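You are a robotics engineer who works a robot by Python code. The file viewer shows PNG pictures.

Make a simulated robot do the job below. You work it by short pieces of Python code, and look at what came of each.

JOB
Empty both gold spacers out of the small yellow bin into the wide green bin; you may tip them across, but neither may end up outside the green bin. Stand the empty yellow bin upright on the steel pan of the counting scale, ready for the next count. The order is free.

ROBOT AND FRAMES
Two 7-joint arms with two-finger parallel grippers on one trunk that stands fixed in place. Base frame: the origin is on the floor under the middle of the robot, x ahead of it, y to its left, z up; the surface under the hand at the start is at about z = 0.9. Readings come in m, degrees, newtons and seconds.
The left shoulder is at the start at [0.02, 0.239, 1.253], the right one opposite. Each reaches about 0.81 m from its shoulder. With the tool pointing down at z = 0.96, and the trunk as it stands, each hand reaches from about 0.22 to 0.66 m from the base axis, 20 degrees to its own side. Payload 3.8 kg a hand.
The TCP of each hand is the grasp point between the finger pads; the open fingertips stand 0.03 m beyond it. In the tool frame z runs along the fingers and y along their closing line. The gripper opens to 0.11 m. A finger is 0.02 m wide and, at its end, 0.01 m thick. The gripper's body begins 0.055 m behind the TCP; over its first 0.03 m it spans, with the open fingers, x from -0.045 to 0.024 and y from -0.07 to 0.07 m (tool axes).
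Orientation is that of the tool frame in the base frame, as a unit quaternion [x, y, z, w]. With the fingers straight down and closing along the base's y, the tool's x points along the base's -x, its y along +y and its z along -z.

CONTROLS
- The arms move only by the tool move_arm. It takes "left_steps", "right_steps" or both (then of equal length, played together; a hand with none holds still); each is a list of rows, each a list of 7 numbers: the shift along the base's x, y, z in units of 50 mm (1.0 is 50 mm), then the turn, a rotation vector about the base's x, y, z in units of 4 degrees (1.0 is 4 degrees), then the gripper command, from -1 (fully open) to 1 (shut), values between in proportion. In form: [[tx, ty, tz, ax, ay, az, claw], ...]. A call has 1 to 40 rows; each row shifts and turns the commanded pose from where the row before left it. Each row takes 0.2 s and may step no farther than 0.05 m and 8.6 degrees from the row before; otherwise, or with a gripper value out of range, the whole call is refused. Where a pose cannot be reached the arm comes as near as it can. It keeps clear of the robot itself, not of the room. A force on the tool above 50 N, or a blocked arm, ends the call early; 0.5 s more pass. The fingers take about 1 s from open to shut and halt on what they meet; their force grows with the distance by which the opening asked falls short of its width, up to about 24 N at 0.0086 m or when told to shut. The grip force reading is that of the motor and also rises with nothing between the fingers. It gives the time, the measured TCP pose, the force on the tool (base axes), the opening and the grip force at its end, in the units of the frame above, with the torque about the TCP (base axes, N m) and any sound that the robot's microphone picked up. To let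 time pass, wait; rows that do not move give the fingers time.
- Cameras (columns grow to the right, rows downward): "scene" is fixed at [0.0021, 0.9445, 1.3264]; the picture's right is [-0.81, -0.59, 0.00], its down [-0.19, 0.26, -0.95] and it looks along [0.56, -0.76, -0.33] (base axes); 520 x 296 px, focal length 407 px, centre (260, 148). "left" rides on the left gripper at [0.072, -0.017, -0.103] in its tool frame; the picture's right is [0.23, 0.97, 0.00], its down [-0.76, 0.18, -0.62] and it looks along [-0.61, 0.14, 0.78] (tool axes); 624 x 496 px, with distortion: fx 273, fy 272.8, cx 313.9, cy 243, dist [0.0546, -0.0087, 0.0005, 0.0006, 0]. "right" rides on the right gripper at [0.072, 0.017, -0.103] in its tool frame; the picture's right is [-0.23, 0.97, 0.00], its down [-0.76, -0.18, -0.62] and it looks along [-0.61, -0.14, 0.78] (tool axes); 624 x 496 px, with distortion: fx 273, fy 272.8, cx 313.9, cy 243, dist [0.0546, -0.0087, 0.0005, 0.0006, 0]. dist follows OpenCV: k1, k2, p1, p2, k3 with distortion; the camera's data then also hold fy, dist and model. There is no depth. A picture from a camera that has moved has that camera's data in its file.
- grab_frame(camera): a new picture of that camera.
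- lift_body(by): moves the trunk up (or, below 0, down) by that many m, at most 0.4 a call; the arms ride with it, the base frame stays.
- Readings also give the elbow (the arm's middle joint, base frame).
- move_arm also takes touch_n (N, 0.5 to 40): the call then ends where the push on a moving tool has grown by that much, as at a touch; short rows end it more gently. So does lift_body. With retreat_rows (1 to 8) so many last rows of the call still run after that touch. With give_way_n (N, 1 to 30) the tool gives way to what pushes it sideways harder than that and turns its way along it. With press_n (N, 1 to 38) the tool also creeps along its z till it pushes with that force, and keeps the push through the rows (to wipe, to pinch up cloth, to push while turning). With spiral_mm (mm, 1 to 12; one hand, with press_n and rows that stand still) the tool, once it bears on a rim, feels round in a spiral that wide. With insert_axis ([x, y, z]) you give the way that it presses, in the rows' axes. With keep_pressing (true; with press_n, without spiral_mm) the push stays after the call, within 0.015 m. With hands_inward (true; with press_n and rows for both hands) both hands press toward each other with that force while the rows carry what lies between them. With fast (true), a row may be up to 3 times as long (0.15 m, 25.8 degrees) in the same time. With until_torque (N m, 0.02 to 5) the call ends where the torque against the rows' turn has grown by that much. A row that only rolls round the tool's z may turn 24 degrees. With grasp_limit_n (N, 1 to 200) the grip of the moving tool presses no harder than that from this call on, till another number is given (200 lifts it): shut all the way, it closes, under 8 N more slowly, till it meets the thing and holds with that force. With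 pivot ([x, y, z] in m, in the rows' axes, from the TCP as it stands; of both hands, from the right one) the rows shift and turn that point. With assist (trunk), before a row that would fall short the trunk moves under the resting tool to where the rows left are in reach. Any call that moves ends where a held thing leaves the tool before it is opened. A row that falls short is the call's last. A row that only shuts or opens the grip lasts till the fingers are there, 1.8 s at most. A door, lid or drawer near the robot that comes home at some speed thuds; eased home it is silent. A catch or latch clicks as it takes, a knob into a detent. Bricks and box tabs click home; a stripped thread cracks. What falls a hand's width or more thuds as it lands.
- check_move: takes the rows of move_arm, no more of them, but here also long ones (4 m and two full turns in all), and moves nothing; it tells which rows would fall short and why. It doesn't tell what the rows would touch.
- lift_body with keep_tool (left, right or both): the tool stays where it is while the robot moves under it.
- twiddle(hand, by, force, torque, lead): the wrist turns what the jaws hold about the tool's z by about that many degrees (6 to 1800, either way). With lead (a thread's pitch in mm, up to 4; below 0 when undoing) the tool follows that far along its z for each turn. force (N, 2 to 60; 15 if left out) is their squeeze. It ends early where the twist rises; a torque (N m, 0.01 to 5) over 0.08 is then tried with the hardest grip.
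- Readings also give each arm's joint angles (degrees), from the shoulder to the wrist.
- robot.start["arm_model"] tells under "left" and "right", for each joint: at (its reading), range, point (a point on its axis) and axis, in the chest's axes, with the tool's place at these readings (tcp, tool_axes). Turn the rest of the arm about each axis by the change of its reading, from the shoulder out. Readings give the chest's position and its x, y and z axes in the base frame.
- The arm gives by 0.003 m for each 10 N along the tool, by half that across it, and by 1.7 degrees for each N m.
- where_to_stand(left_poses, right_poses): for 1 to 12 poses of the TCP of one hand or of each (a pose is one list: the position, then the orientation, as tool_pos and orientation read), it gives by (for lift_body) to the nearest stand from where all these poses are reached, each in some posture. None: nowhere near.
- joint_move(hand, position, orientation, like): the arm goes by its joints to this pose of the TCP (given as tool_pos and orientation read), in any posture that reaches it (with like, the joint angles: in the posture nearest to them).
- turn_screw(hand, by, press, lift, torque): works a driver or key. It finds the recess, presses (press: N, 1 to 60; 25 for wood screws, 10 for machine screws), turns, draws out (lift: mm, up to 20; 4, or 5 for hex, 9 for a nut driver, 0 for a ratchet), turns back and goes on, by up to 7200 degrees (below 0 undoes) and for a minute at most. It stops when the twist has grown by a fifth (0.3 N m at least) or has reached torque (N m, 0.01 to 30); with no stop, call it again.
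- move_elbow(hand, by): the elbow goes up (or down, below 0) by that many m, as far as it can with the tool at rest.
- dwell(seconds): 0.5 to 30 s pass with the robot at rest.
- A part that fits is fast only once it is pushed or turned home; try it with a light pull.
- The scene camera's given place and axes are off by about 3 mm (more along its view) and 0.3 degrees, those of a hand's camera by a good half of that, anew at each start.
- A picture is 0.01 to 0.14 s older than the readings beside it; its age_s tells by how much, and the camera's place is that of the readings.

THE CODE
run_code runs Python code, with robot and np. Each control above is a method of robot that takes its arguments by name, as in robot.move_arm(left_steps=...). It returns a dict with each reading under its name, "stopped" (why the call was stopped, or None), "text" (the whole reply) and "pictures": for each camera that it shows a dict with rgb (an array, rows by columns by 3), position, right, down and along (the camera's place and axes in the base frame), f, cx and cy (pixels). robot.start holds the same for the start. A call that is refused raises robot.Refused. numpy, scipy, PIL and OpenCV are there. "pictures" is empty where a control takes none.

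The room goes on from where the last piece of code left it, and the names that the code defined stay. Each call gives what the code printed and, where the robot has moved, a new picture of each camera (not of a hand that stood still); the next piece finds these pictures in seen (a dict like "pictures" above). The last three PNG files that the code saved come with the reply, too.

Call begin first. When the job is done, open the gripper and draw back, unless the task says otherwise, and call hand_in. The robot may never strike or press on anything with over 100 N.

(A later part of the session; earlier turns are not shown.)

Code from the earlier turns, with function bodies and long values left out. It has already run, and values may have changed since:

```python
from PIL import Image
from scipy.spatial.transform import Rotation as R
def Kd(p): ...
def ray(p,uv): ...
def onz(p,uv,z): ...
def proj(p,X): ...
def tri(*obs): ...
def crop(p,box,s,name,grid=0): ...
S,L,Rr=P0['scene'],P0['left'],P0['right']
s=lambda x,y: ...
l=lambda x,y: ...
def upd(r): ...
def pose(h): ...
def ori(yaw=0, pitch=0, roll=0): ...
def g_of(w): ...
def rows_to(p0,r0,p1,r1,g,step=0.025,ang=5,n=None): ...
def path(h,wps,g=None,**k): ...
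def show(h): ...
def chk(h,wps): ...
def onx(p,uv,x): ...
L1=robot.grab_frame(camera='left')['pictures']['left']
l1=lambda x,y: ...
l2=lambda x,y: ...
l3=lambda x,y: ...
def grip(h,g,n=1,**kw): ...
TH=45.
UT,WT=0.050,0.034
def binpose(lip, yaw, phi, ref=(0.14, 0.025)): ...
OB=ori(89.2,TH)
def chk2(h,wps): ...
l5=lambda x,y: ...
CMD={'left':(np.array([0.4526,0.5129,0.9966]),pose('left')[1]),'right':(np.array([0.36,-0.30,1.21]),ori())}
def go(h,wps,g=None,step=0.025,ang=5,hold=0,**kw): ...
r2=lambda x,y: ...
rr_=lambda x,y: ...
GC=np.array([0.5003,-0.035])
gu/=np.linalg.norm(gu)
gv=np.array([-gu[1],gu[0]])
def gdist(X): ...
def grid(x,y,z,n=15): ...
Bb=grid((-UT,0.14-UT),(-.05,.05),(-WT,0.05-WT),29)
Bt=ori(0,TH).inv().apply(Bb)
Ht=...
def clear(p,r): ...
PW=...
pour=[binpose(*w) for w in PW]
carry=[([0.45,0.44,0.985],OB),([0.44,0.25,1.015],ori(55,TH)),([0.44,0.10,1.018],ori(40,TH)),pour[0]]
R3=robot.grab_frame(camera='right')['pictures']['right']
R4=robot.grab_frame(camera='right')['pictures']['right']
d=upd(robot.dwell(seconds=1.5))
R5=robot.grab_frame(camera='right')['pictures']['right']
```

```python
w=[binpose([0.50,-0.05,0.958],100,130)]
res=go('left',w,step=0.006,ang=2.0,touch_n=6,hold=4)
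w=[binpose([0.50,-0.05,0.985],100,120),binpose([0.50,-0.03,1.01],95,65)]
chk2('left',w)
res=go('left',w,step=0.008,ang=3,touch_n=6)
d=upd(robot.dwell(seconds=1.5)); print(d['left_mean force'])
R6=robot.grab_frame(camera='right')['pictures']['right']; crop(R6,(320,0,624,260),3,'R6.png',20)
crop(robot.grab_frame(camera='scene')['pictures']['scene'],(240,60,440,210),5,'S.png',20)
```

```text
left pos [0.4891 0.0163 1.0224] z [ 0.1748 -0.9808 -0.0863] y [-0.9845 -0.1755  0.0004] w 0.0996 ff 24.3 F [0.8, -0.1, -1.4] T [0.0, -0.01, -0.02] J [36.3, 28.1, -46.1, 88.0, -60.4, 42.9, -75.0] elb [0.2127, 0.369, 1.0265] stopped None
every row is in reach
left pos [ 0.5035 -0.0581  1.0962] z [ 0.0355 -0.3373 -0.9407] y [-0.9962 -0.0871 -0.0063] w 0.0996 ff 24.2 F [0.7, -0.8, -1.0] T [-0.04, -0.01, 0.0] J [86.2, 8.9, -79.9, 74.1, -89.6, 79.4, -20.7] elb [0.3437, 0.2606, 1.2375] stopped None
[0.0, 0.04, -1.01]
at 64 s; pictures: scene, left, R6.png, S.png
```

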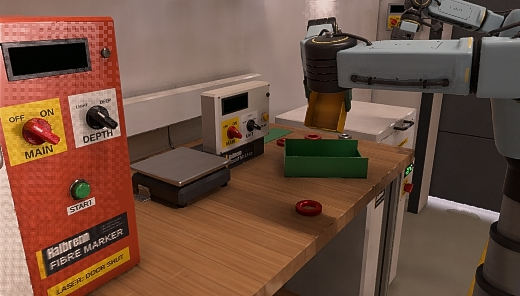

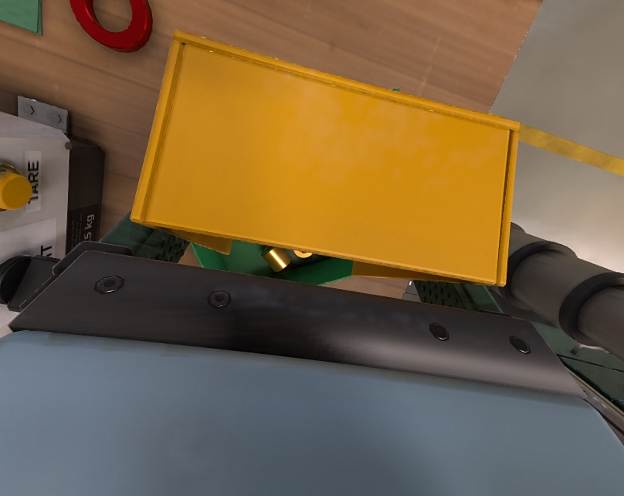

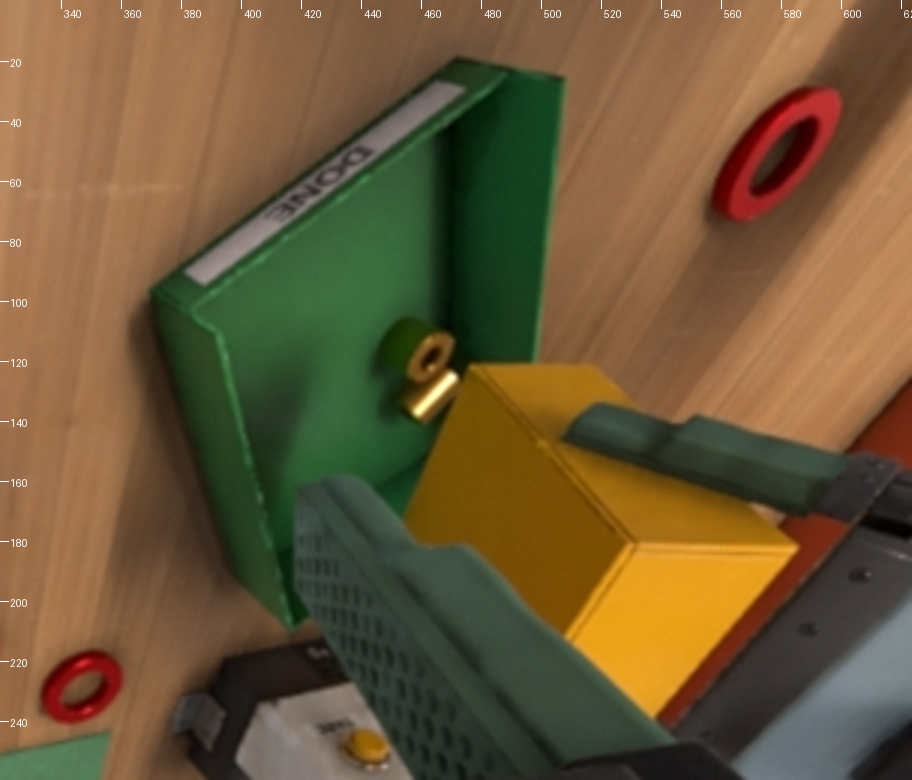

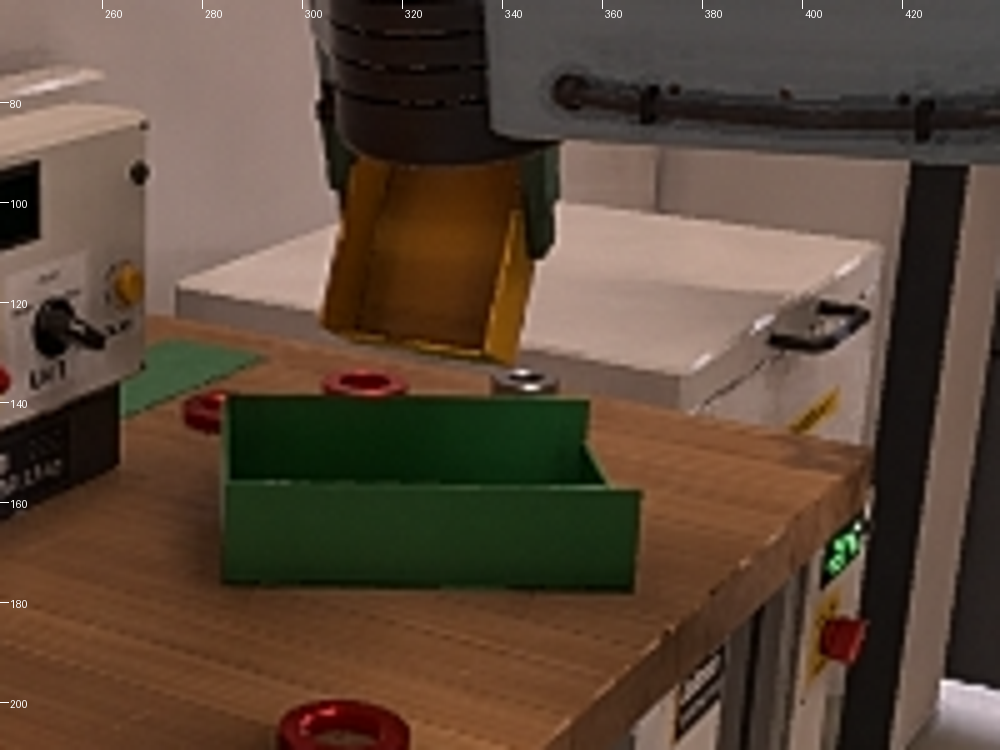

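```python
w=[([0.46,0.12,1.09],ori(60,15)),([0.49,0.30,1.07],ori(0,TH))]
chk2('left',w+[([0.70,0.30,1.035],ori(0,TH)),([0.70,0.30,0.998],ori(0,TH))])
res=go('left',w,step=0.02,ang=4)
L7=robot.grab_frame(camera='left')['pictures']['left']
S7=robot.grab_frame(camera='scene')['pictures']['scene']; crop(S7,(110,70,330,230),6,'S.png',20)
R7=robot.grab_frame(camera='right')['pictures']['right']; crop(R7,(320,0,624,260),3,'R7.png',20)
crop(L1,(230,100,390,240),7,'L1c.png',10)
```

```text
every row is in reach
left pos [0.4921 0.2997 1.0709] z [ 0.7075  0.0018 -0.7068] y [-0.0008  1.      0.0018] w 0.0996 ff 24.1 F [-0.3, -0.1, -1.8] T [0.0, 0.02, -0.02] J [95.4, 67.7, -106.0, 123.6, -137.7, 59.1, -107.8] elb [0.1685, 0.524, 1.2601] stopped None
at 71 s; pictures: scene, left, S.png, R7.png, L1c.png
```

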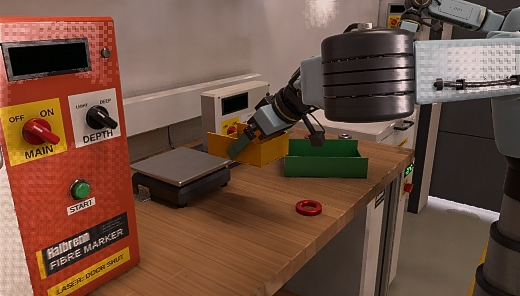

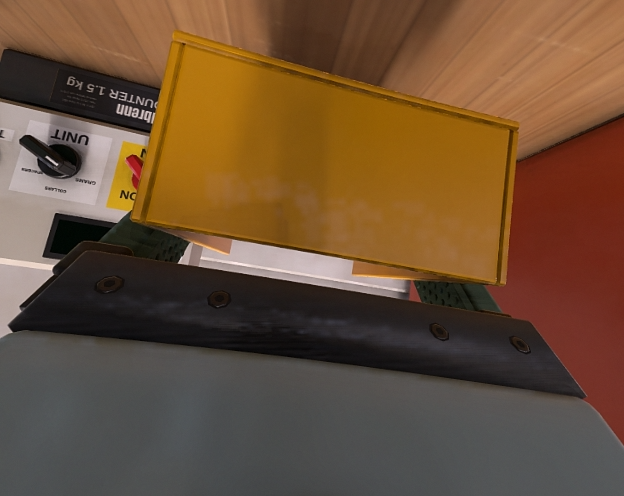

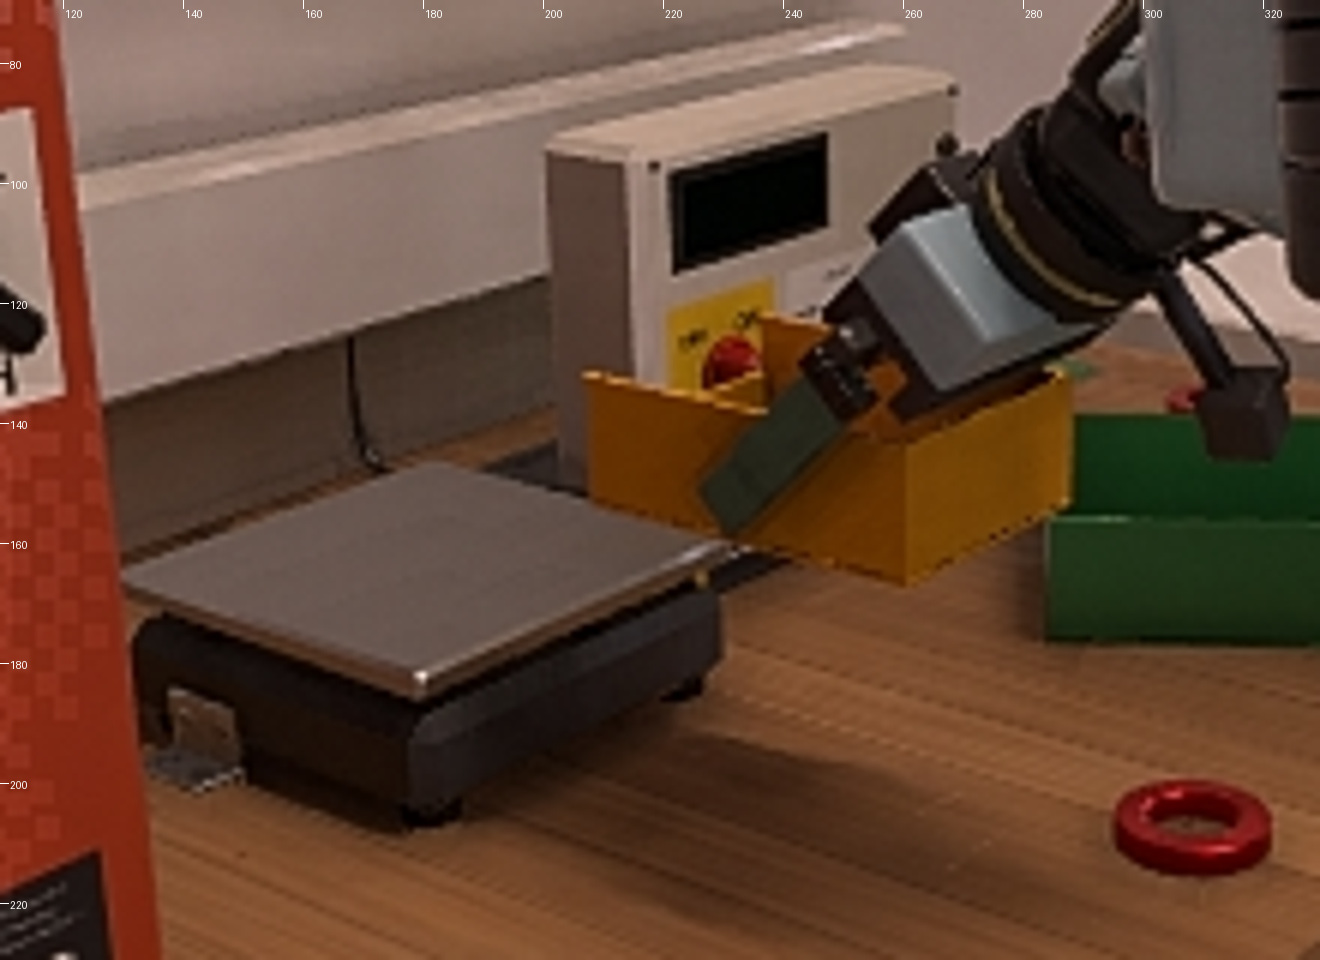

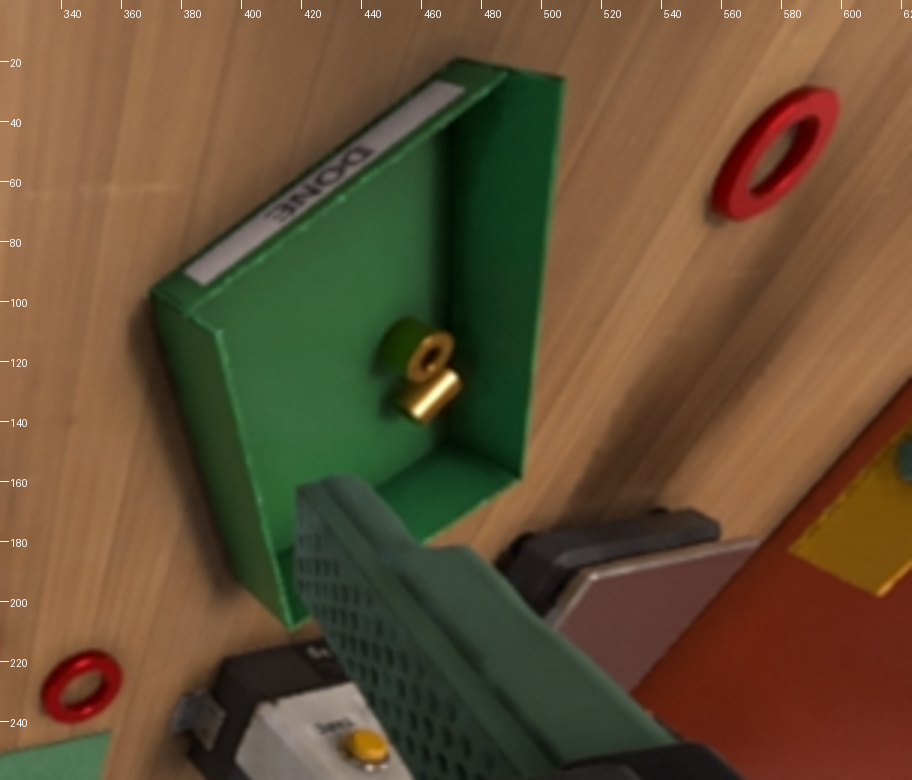

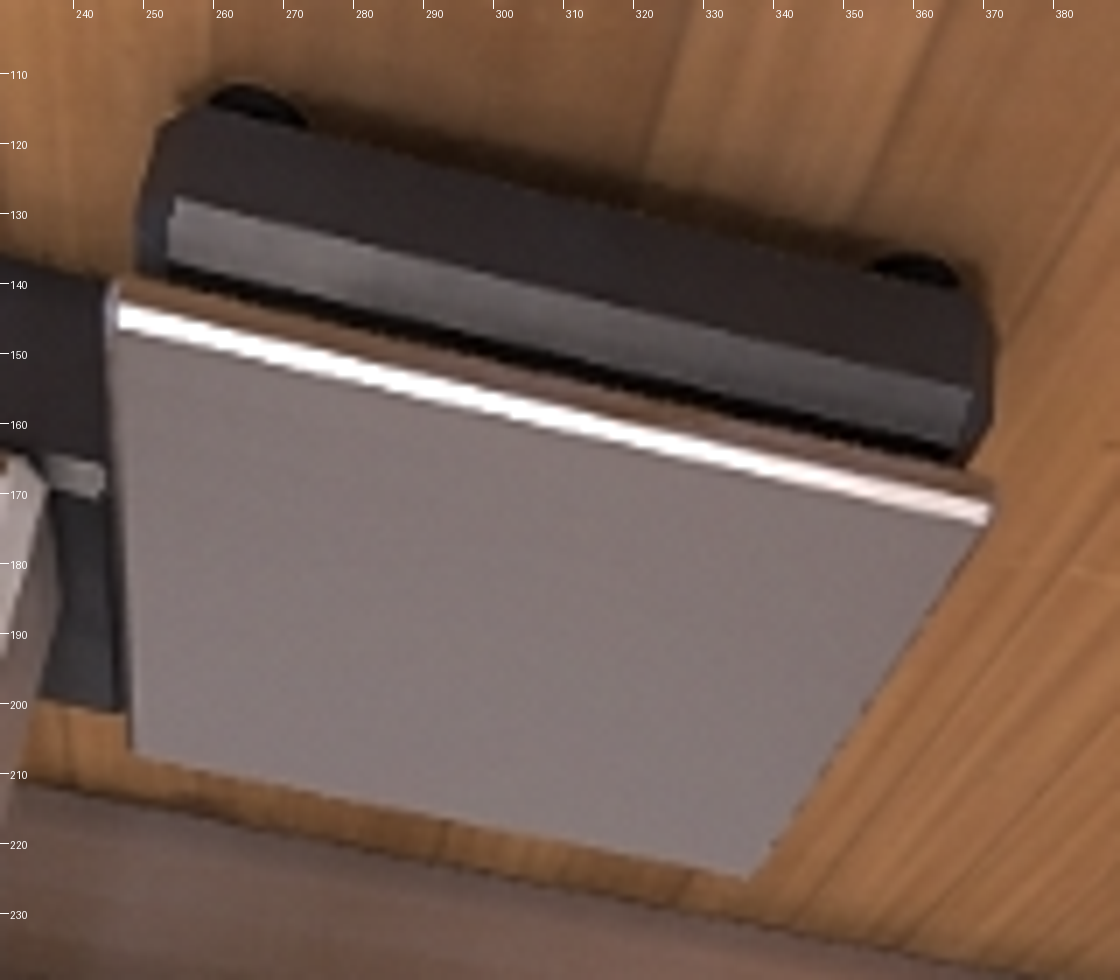

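```python
lc=lambda x,y:(L1,(230+(x+.5)/7-.5,100+(y+.5)/7-.5))
for z in (0.966,0.970):
    C=np.array([onz(*lc(*uv),z) for uv in [(110,322),(993,520),(750,879),(130,750)]]); print(C,C.mean(0))
PT=np.array([0.697,0.300,1.028])
res=go('left',[([0.60,0.302,1.05],ori(0,TH)),(PT,ori(0,TH))],step=0.012,touch_n=5)
S8=robot.grab_frame(camera='scene')['pictures']['scene']; crop(S8,(110,70,330,230),6,'S.png',20)
R8=robot.grab_frame(camera='right')['pictures']['right']; crop(R8,(440,120,624,260),6,'R8.png',20)
```

```text
[[0.637  0.2099 0.966 ]
 [0.6353 0.3891 0.966 ]
 [0.8152 0.3888 0.966 ]
 [0.8114 0.2094 0.966 ]] [0.7247 0.2993 0.966 ]
[[0.632  0.2109 0.97  ]
 [0.6303 0.3872 0.97  ]
 [0.8073 0.3869 0.97  ]
 [0.8036 0.2104 0.97  ]] [0.7183 0.2988 0.97  ]
left pos [0.6984 0.3015 1.0287] z [ 0.7075  0.     -0.7068] y [0. 1. 0.] w 0.0996 ff 23.8 F [-0.1, 0.1, -1.2] T [0.0, -0.05, -0.01] J [88.0, 36.8, -104.8, 65.0, -116.9, 38.0, -133.0] elb [0.295, 0.4073, 1.2337] stopped None
at 79 s; pictures: scene, left, S.png, R8.png
```

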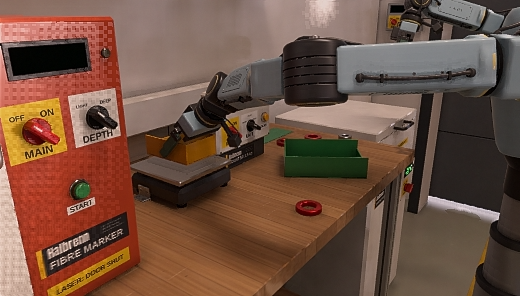

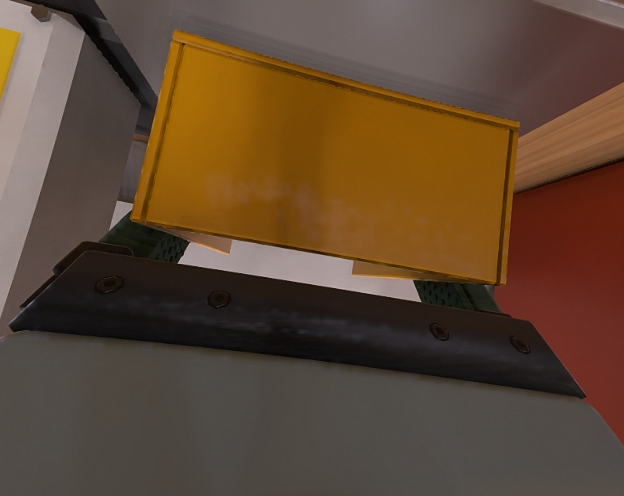

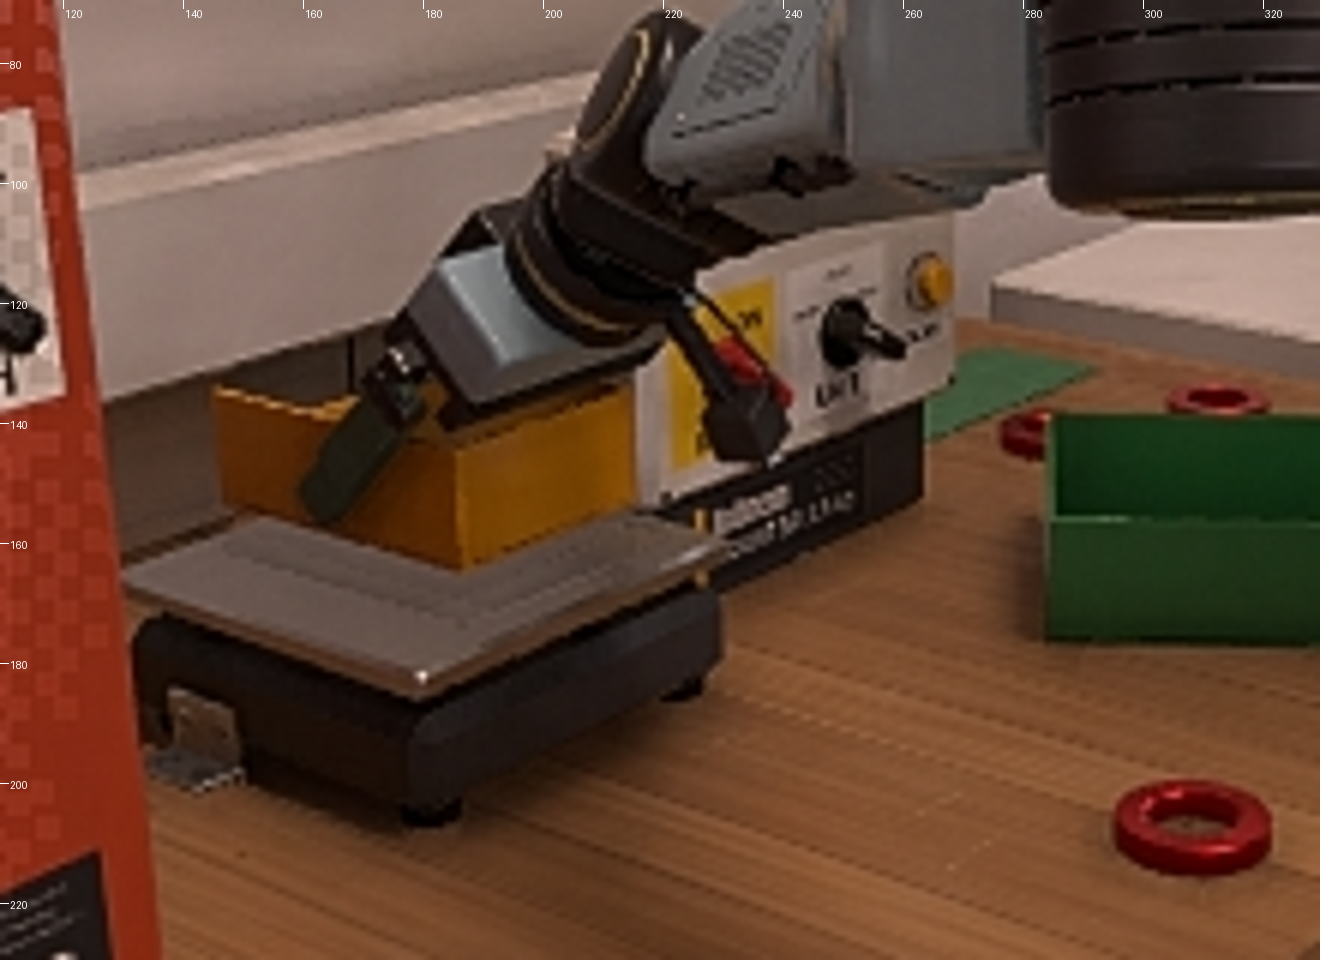

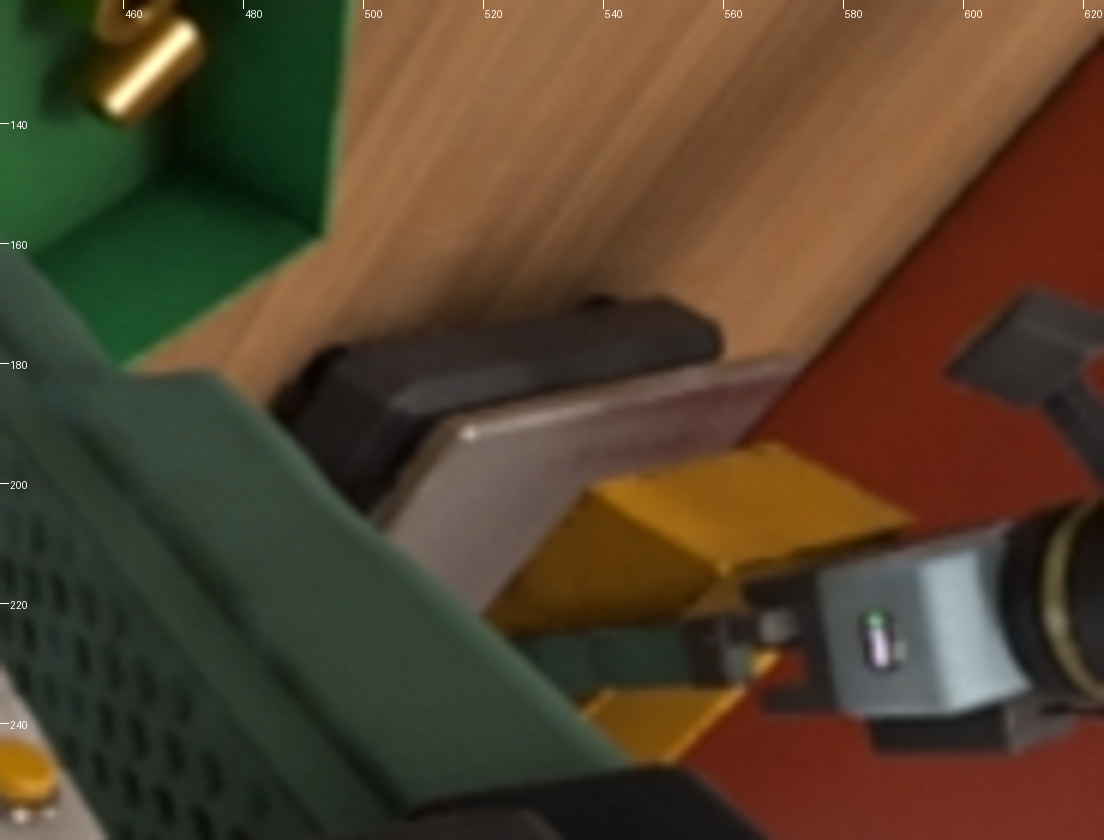

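```python
res=go('left',[([0.698,0.299,1.011],ori(0,TH))],step=0.005,touch_n=3)
if not res['stopped']:
    res=go('left',[([0.698,0.299,0.996],ori(0,TH))],step=0.001,touch_n=2)
d=upd(robot.dwell(seconds=1.0)); print(d['left_mean force'],d['left_tool_pos'],d['left_ft_torque'])
S8=robot.grab_frame(camera='scene')['pictures']['scene']; crop(S8,(110,90,270,220),7,'S.png',20)
```

```text
left pos [0.7001 0.2992 1.0092] z [ 0.7075  0.     -0.7068] y [0. 1. 0.] w 0.0996 ff 24.0 F [0.0, -0.5, -0.6] T [-0.01, 0.0, 0.04] J [86.2, 35.7, -105.0, 63.2, -118.0, 36.3, -132.4] elb [0.2978, 0.4036, 1.2272] stopped None
left pos [0.7008 0.2996 1.0038] z [ 0.7106  0.     -0.7036] y [0. 1. 0.] w 0.0996 ff 24.3 F [-0.4, 0.6, 0.8] T [0.06, -0.1, -0.02] J [85.4, 35.4, -105.0, 62.6, -118.7, 35.6, -131.9] elb [0.2977, 0.4017, 1.2253] stopped stopped in row 10 (left hand): the force on the tool changed by as much as was asked; the commanded pose now lies on the row's line, as far along as the tool got
[-0.23, -0.15, 1.04] [0.7008, 0.2996, 1.0038] [0.03, -0.07, 0.0]
at 84 s; pictures: scene, left, S.png
```

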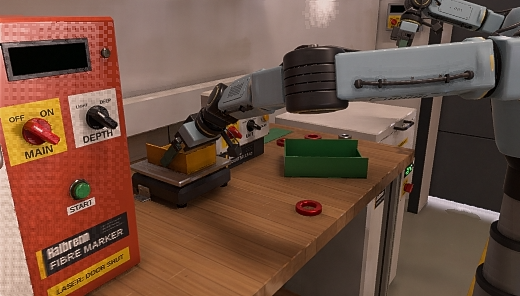

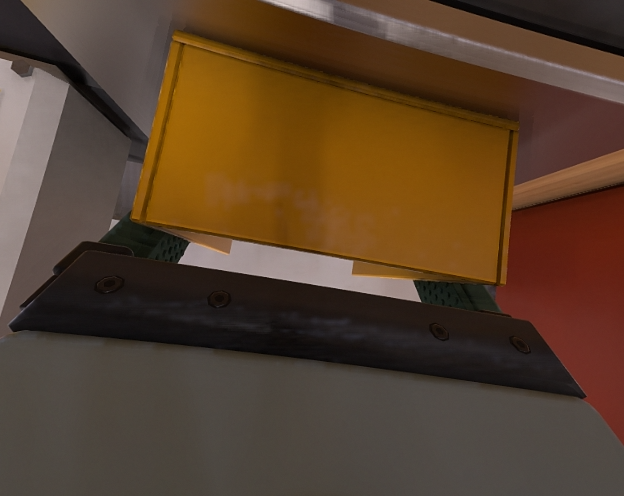

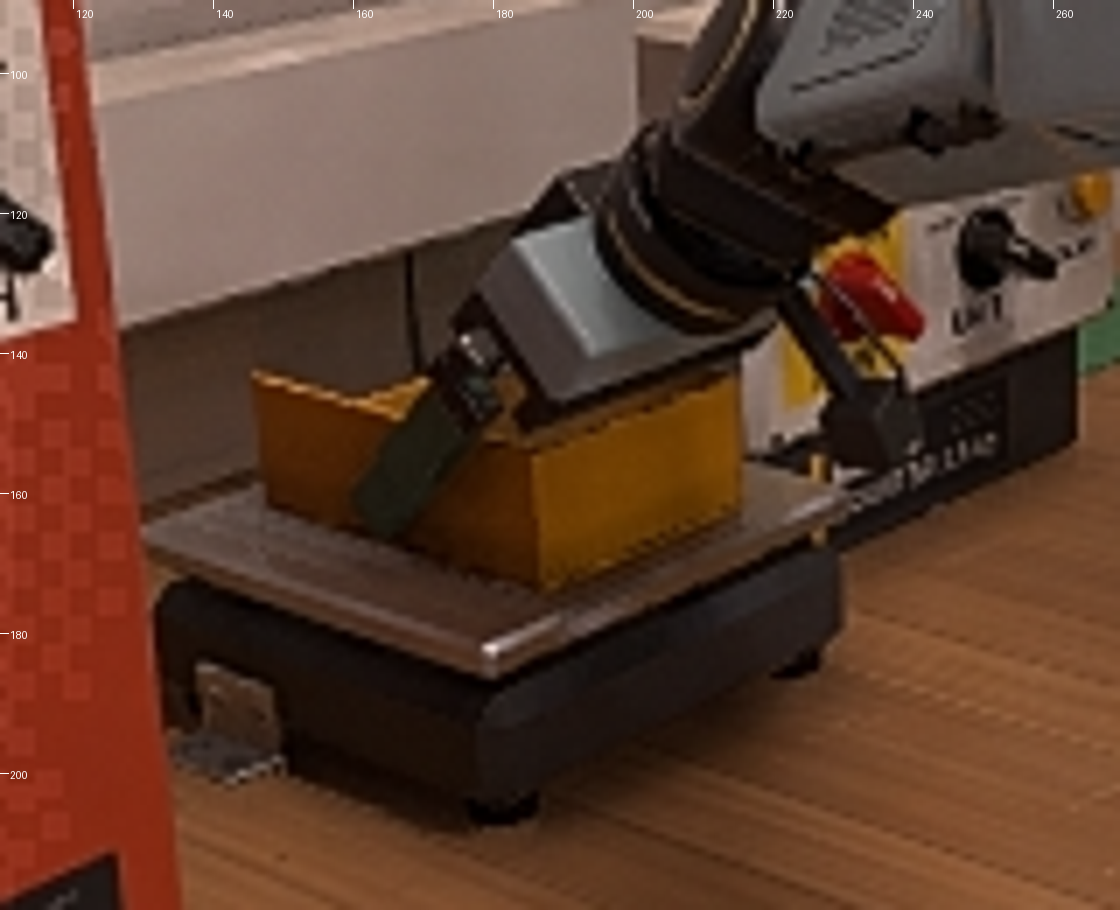

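```python
res=grip('left',-1.0,4)
p,rq=CMD['left']
res=go('left',[(p+[-0.02,0,0.03],rq),(p+[-0.06,0,0.07],rq)],step=0.006,touch_n=3)
if not res['stopped']:
    res=go('left',[([0.56,0.30,1.17],ori(0,15))],step=0.02,ang=4)
L9=robot.grab_frame(camera='left')['pictures']['left']; crop(L9,(130,0,504,300),3,'L9.png',20)
S9=robot.grab_frame(camera='scene')['pictures']['scene']; crop(S9,(110,70,400,230),5,'S.png',20)
```

```text
left pos [0.7008 0.2997 1.0038] z [ 0.7106  0.     -0.7036] y [0. 1. 0.] w 0.1103 ff 0.0 F [0.0, 0.0, 0.6] T [-0.02, 0.01, 0.01] J [85.5, 35.4, -105.0, 62.6, -118.7, 35.6, -131.9] elb [0.2977, 0.4017, 1.2253] stopped None
left pos [0.639  0.2988 1.074 ] z [ 0.7106  0.0018 -0.7036] y [-0.0008  1.      0.0018] w 0.1103 ff 0.0 F [0.1, -0.7, 0.3] T [-0.02, 0.03, 0.0] J [93.8, 47.9, -103.9, 87.3, -124.1, 47.5, -123.3] elb [0.2574, 0.462, 1.2627] stopped None
left pos [0.5572 0.2996 1.1697] z [ 0.2577 -0.0082 -0.9662] y [ 0.003   1.     -0.0077] w 0.1103 ff 0.1 F [0.1, -1.0, 0.6] T [-0.02, 0.03, -0.02] J [107.4, 46.6, -99.2, 83.3, -87.1, 82.6, -143.6] elb [0.2533, 0.4528, 1.3209] stopped None
at 92 s; pictures: scene, left, L9.png, S.png
```

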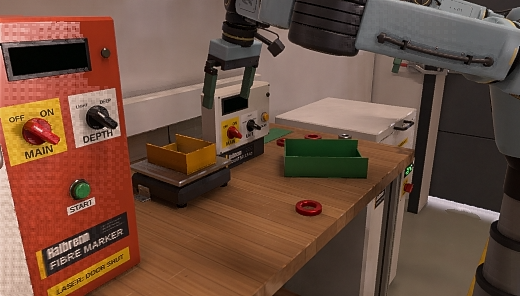

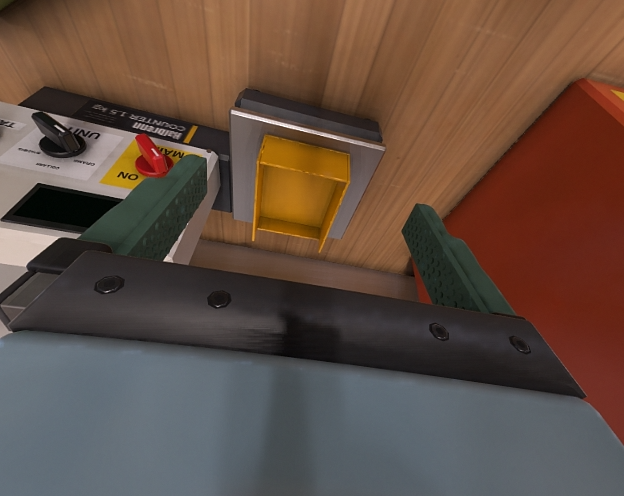

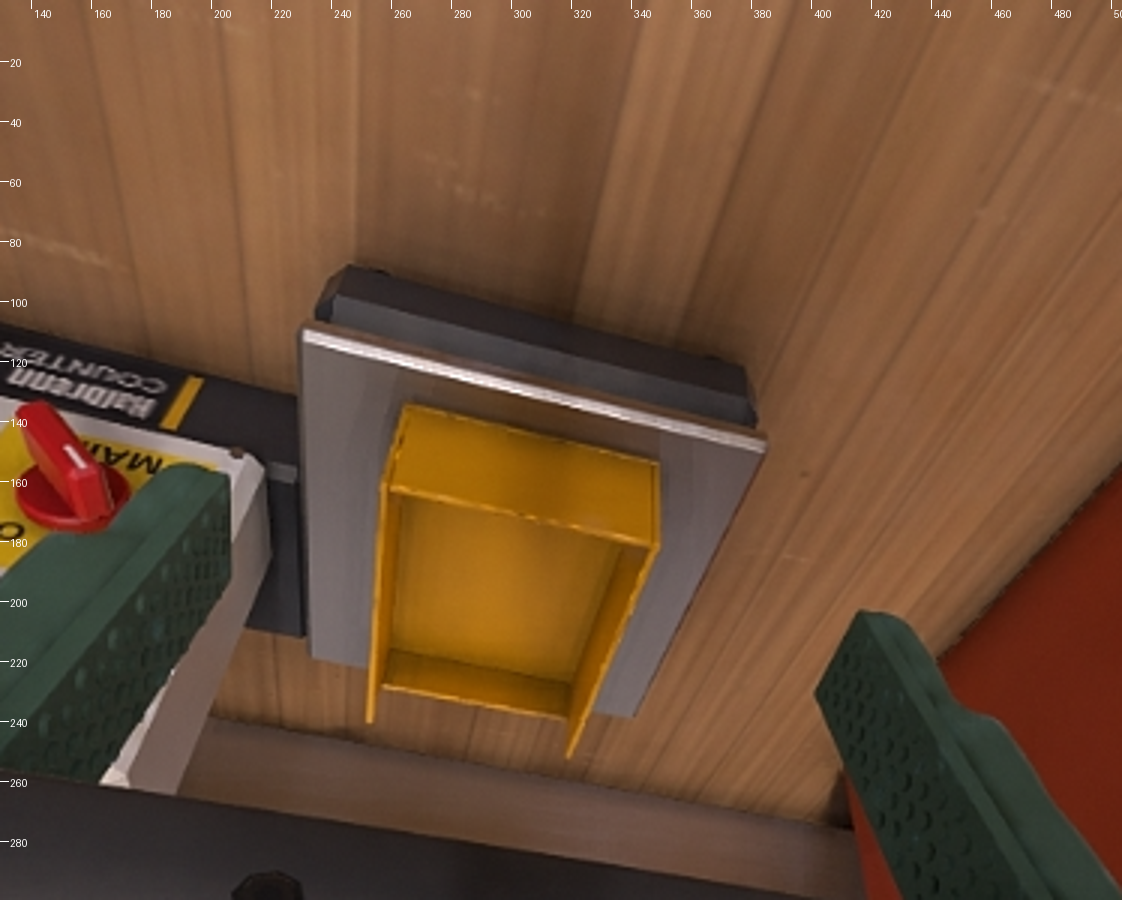

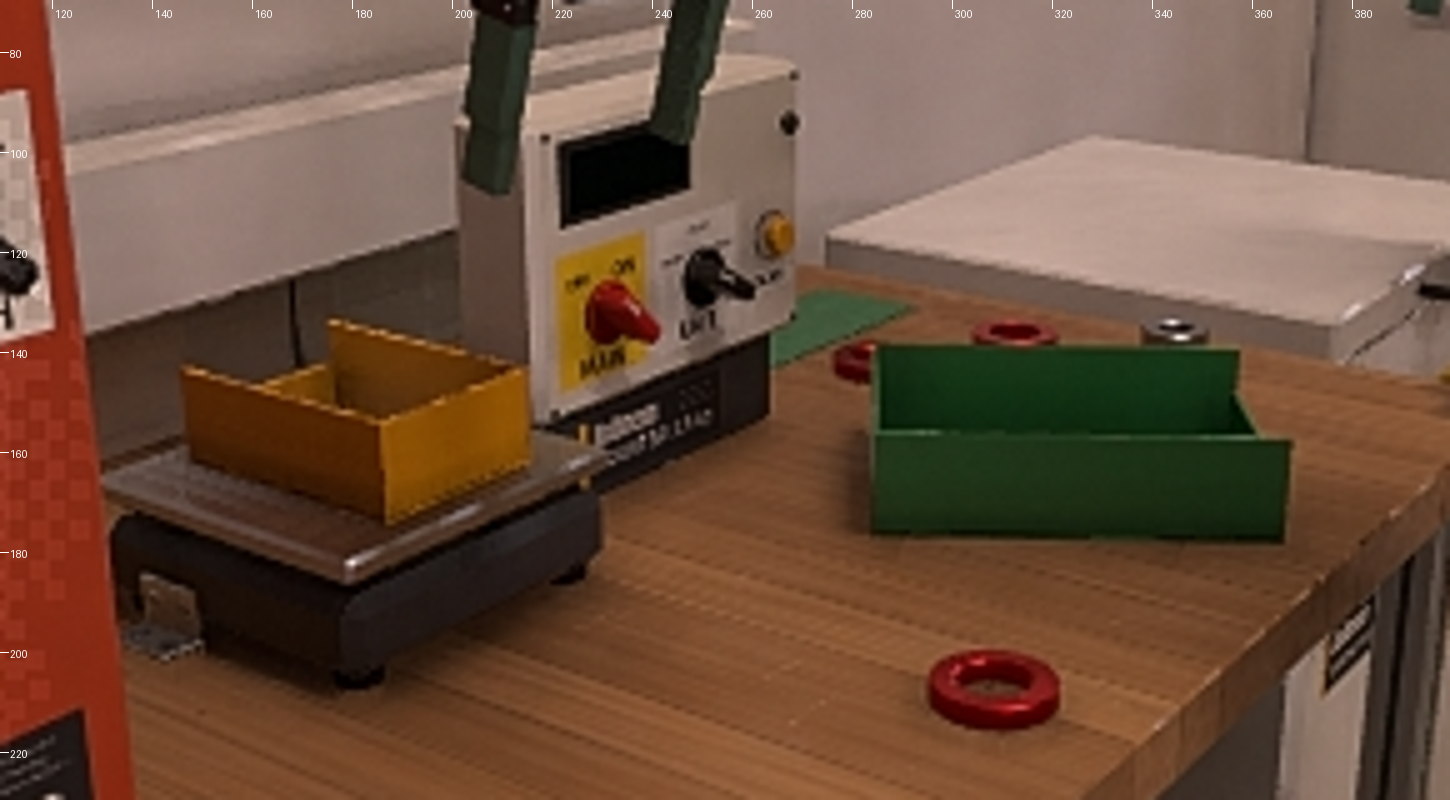

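```python
l9=lambda x,y:(L9,(130+x/3-1/3,y/3-1/3))
print('pan',[onz(*l9(*uv),0.97) for uv in [(303,338),(766,447),(635,716),(312,657)]])
print('bin rim',[onz(*l9(*uv),1.02) for uv in [(381,485),(660,545),(569,758),(369,723)]])
res=go('left',[([0.42,0.30,1.18],ori(0,10))],step=0.02,ang=4)
robot.dwell(seconds=2)
RF=robot.grab_frame(camera='right')['pictures']['right']; crop(RF,(260,0,624,290),3,'RF.png',20)
SF=robot.grab_frame(camera='scene')['pictures']['scene']
Image.fromarray(np.vstack([S['rgb'],SF['rgb']])).resize((1040,1184),Image.BICUBIC).save('cmp.png')
```

```text
pan [array([0.632 , 0.2129, 0.97  ]), array([0.6303, 0.3865, 0.97  ]), array([0.804 , 0.3882, 0.97  ]), array([0.806 , 0.2127, 0.97  ])]
bin rim [array([0.6468, 0.2501, 1.02  ]), array([0.6459, 0.349 , 1.02  ]), array([0.7845, 0.3487, 1.02  ]), array([0.7853, 0.2512, 1.02  ])]
left pos [0.4182 0.3017 1.1802] z [ 0.1734 -0.0022 -0.9849] y [ 0.0022  1.     -0.0018] w 0.1103 ff 0.1 F [0.1, -0.1, -0.3] T [0.03, 0.01, -0.01] J [115.2, 63.0, -99.7, 114.2, -82.1, 90.7, -129.5] elb [0.1771, 0.5164, 1.3238] stopped None
at 96 s; pictures: scene, left, RF.png, cmp.png
```

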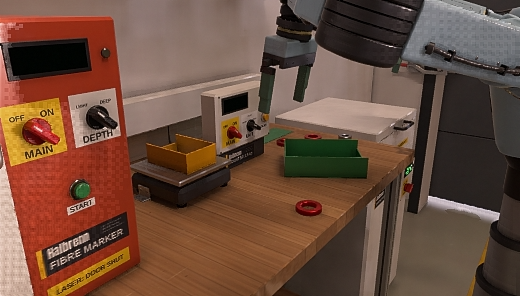

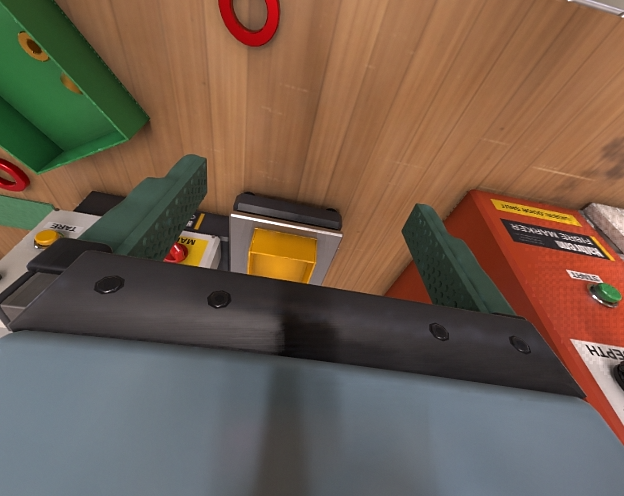

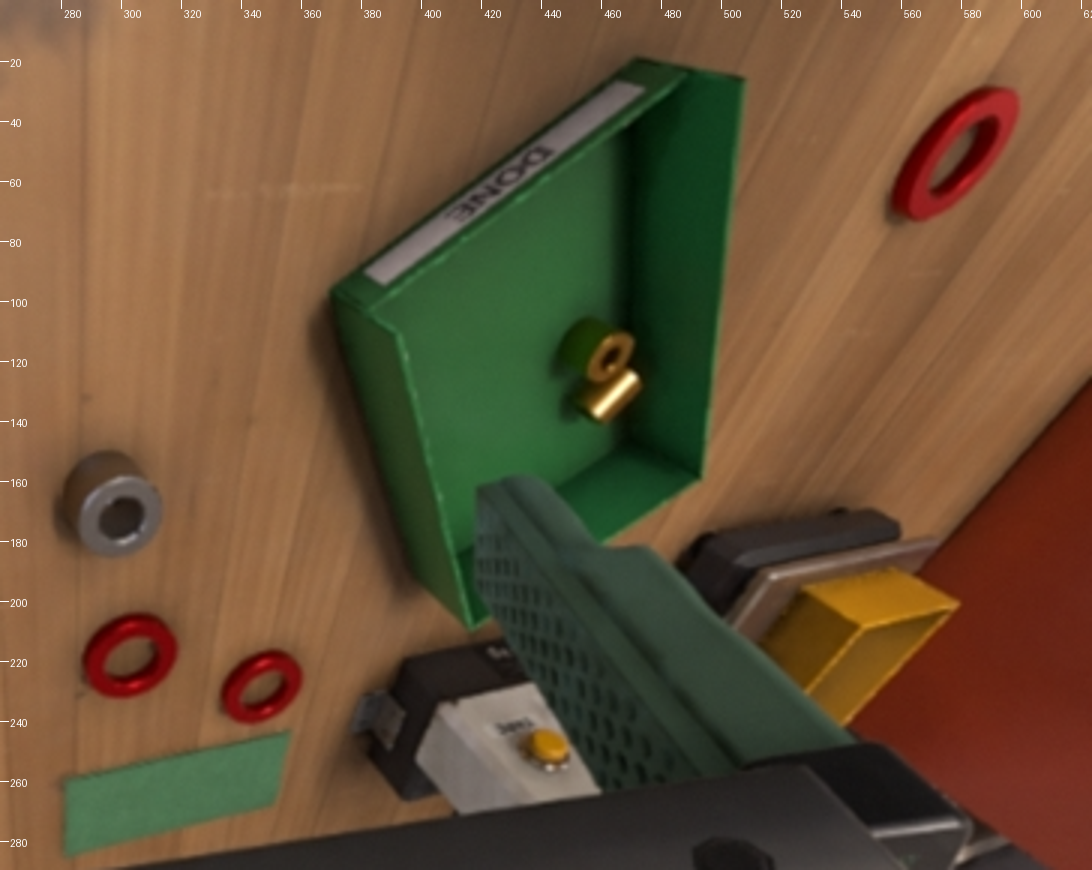

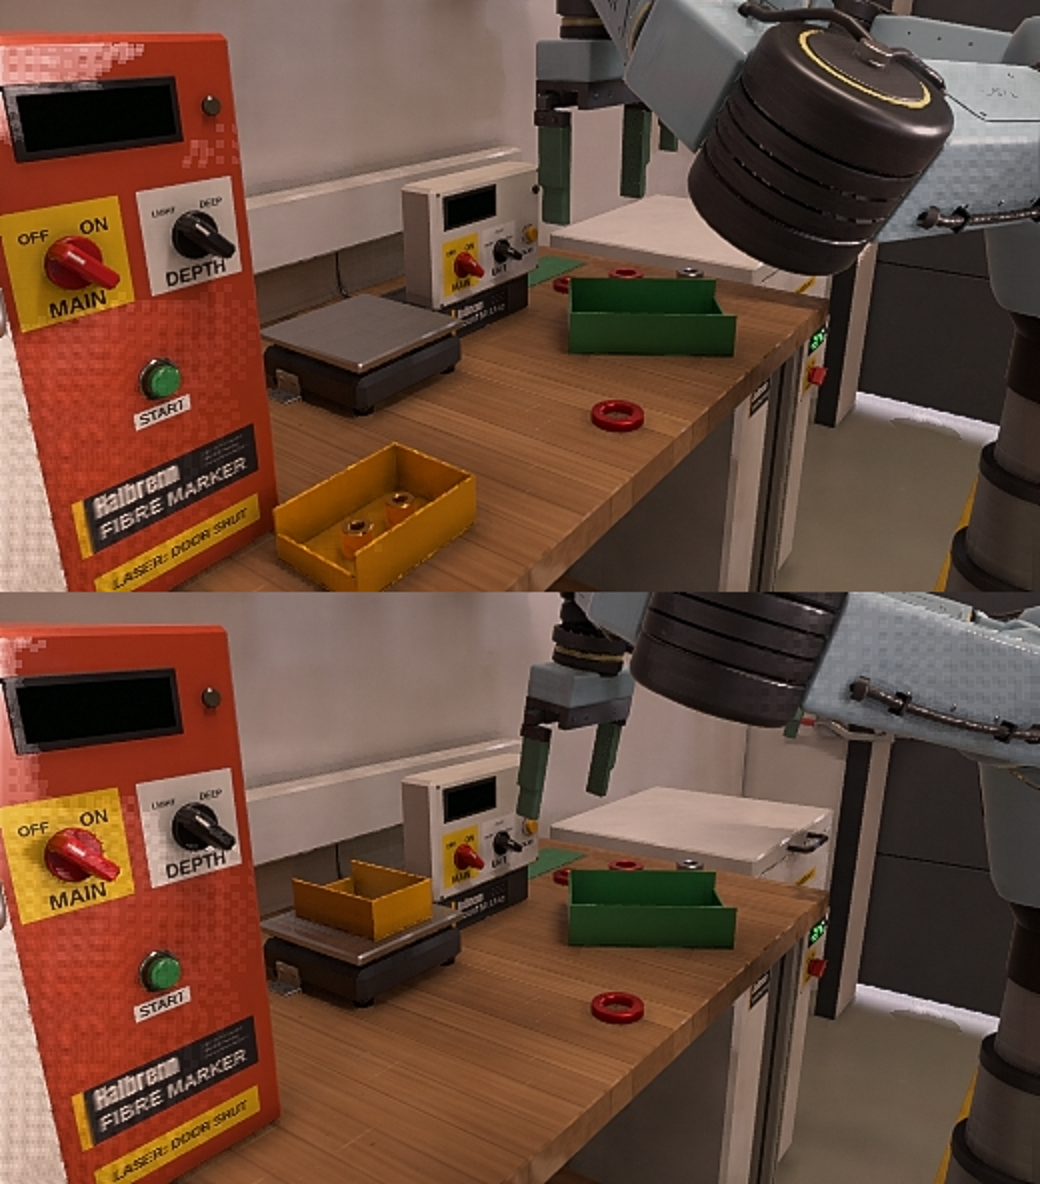

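Request:
hand_in()

```text
Handed in.
```

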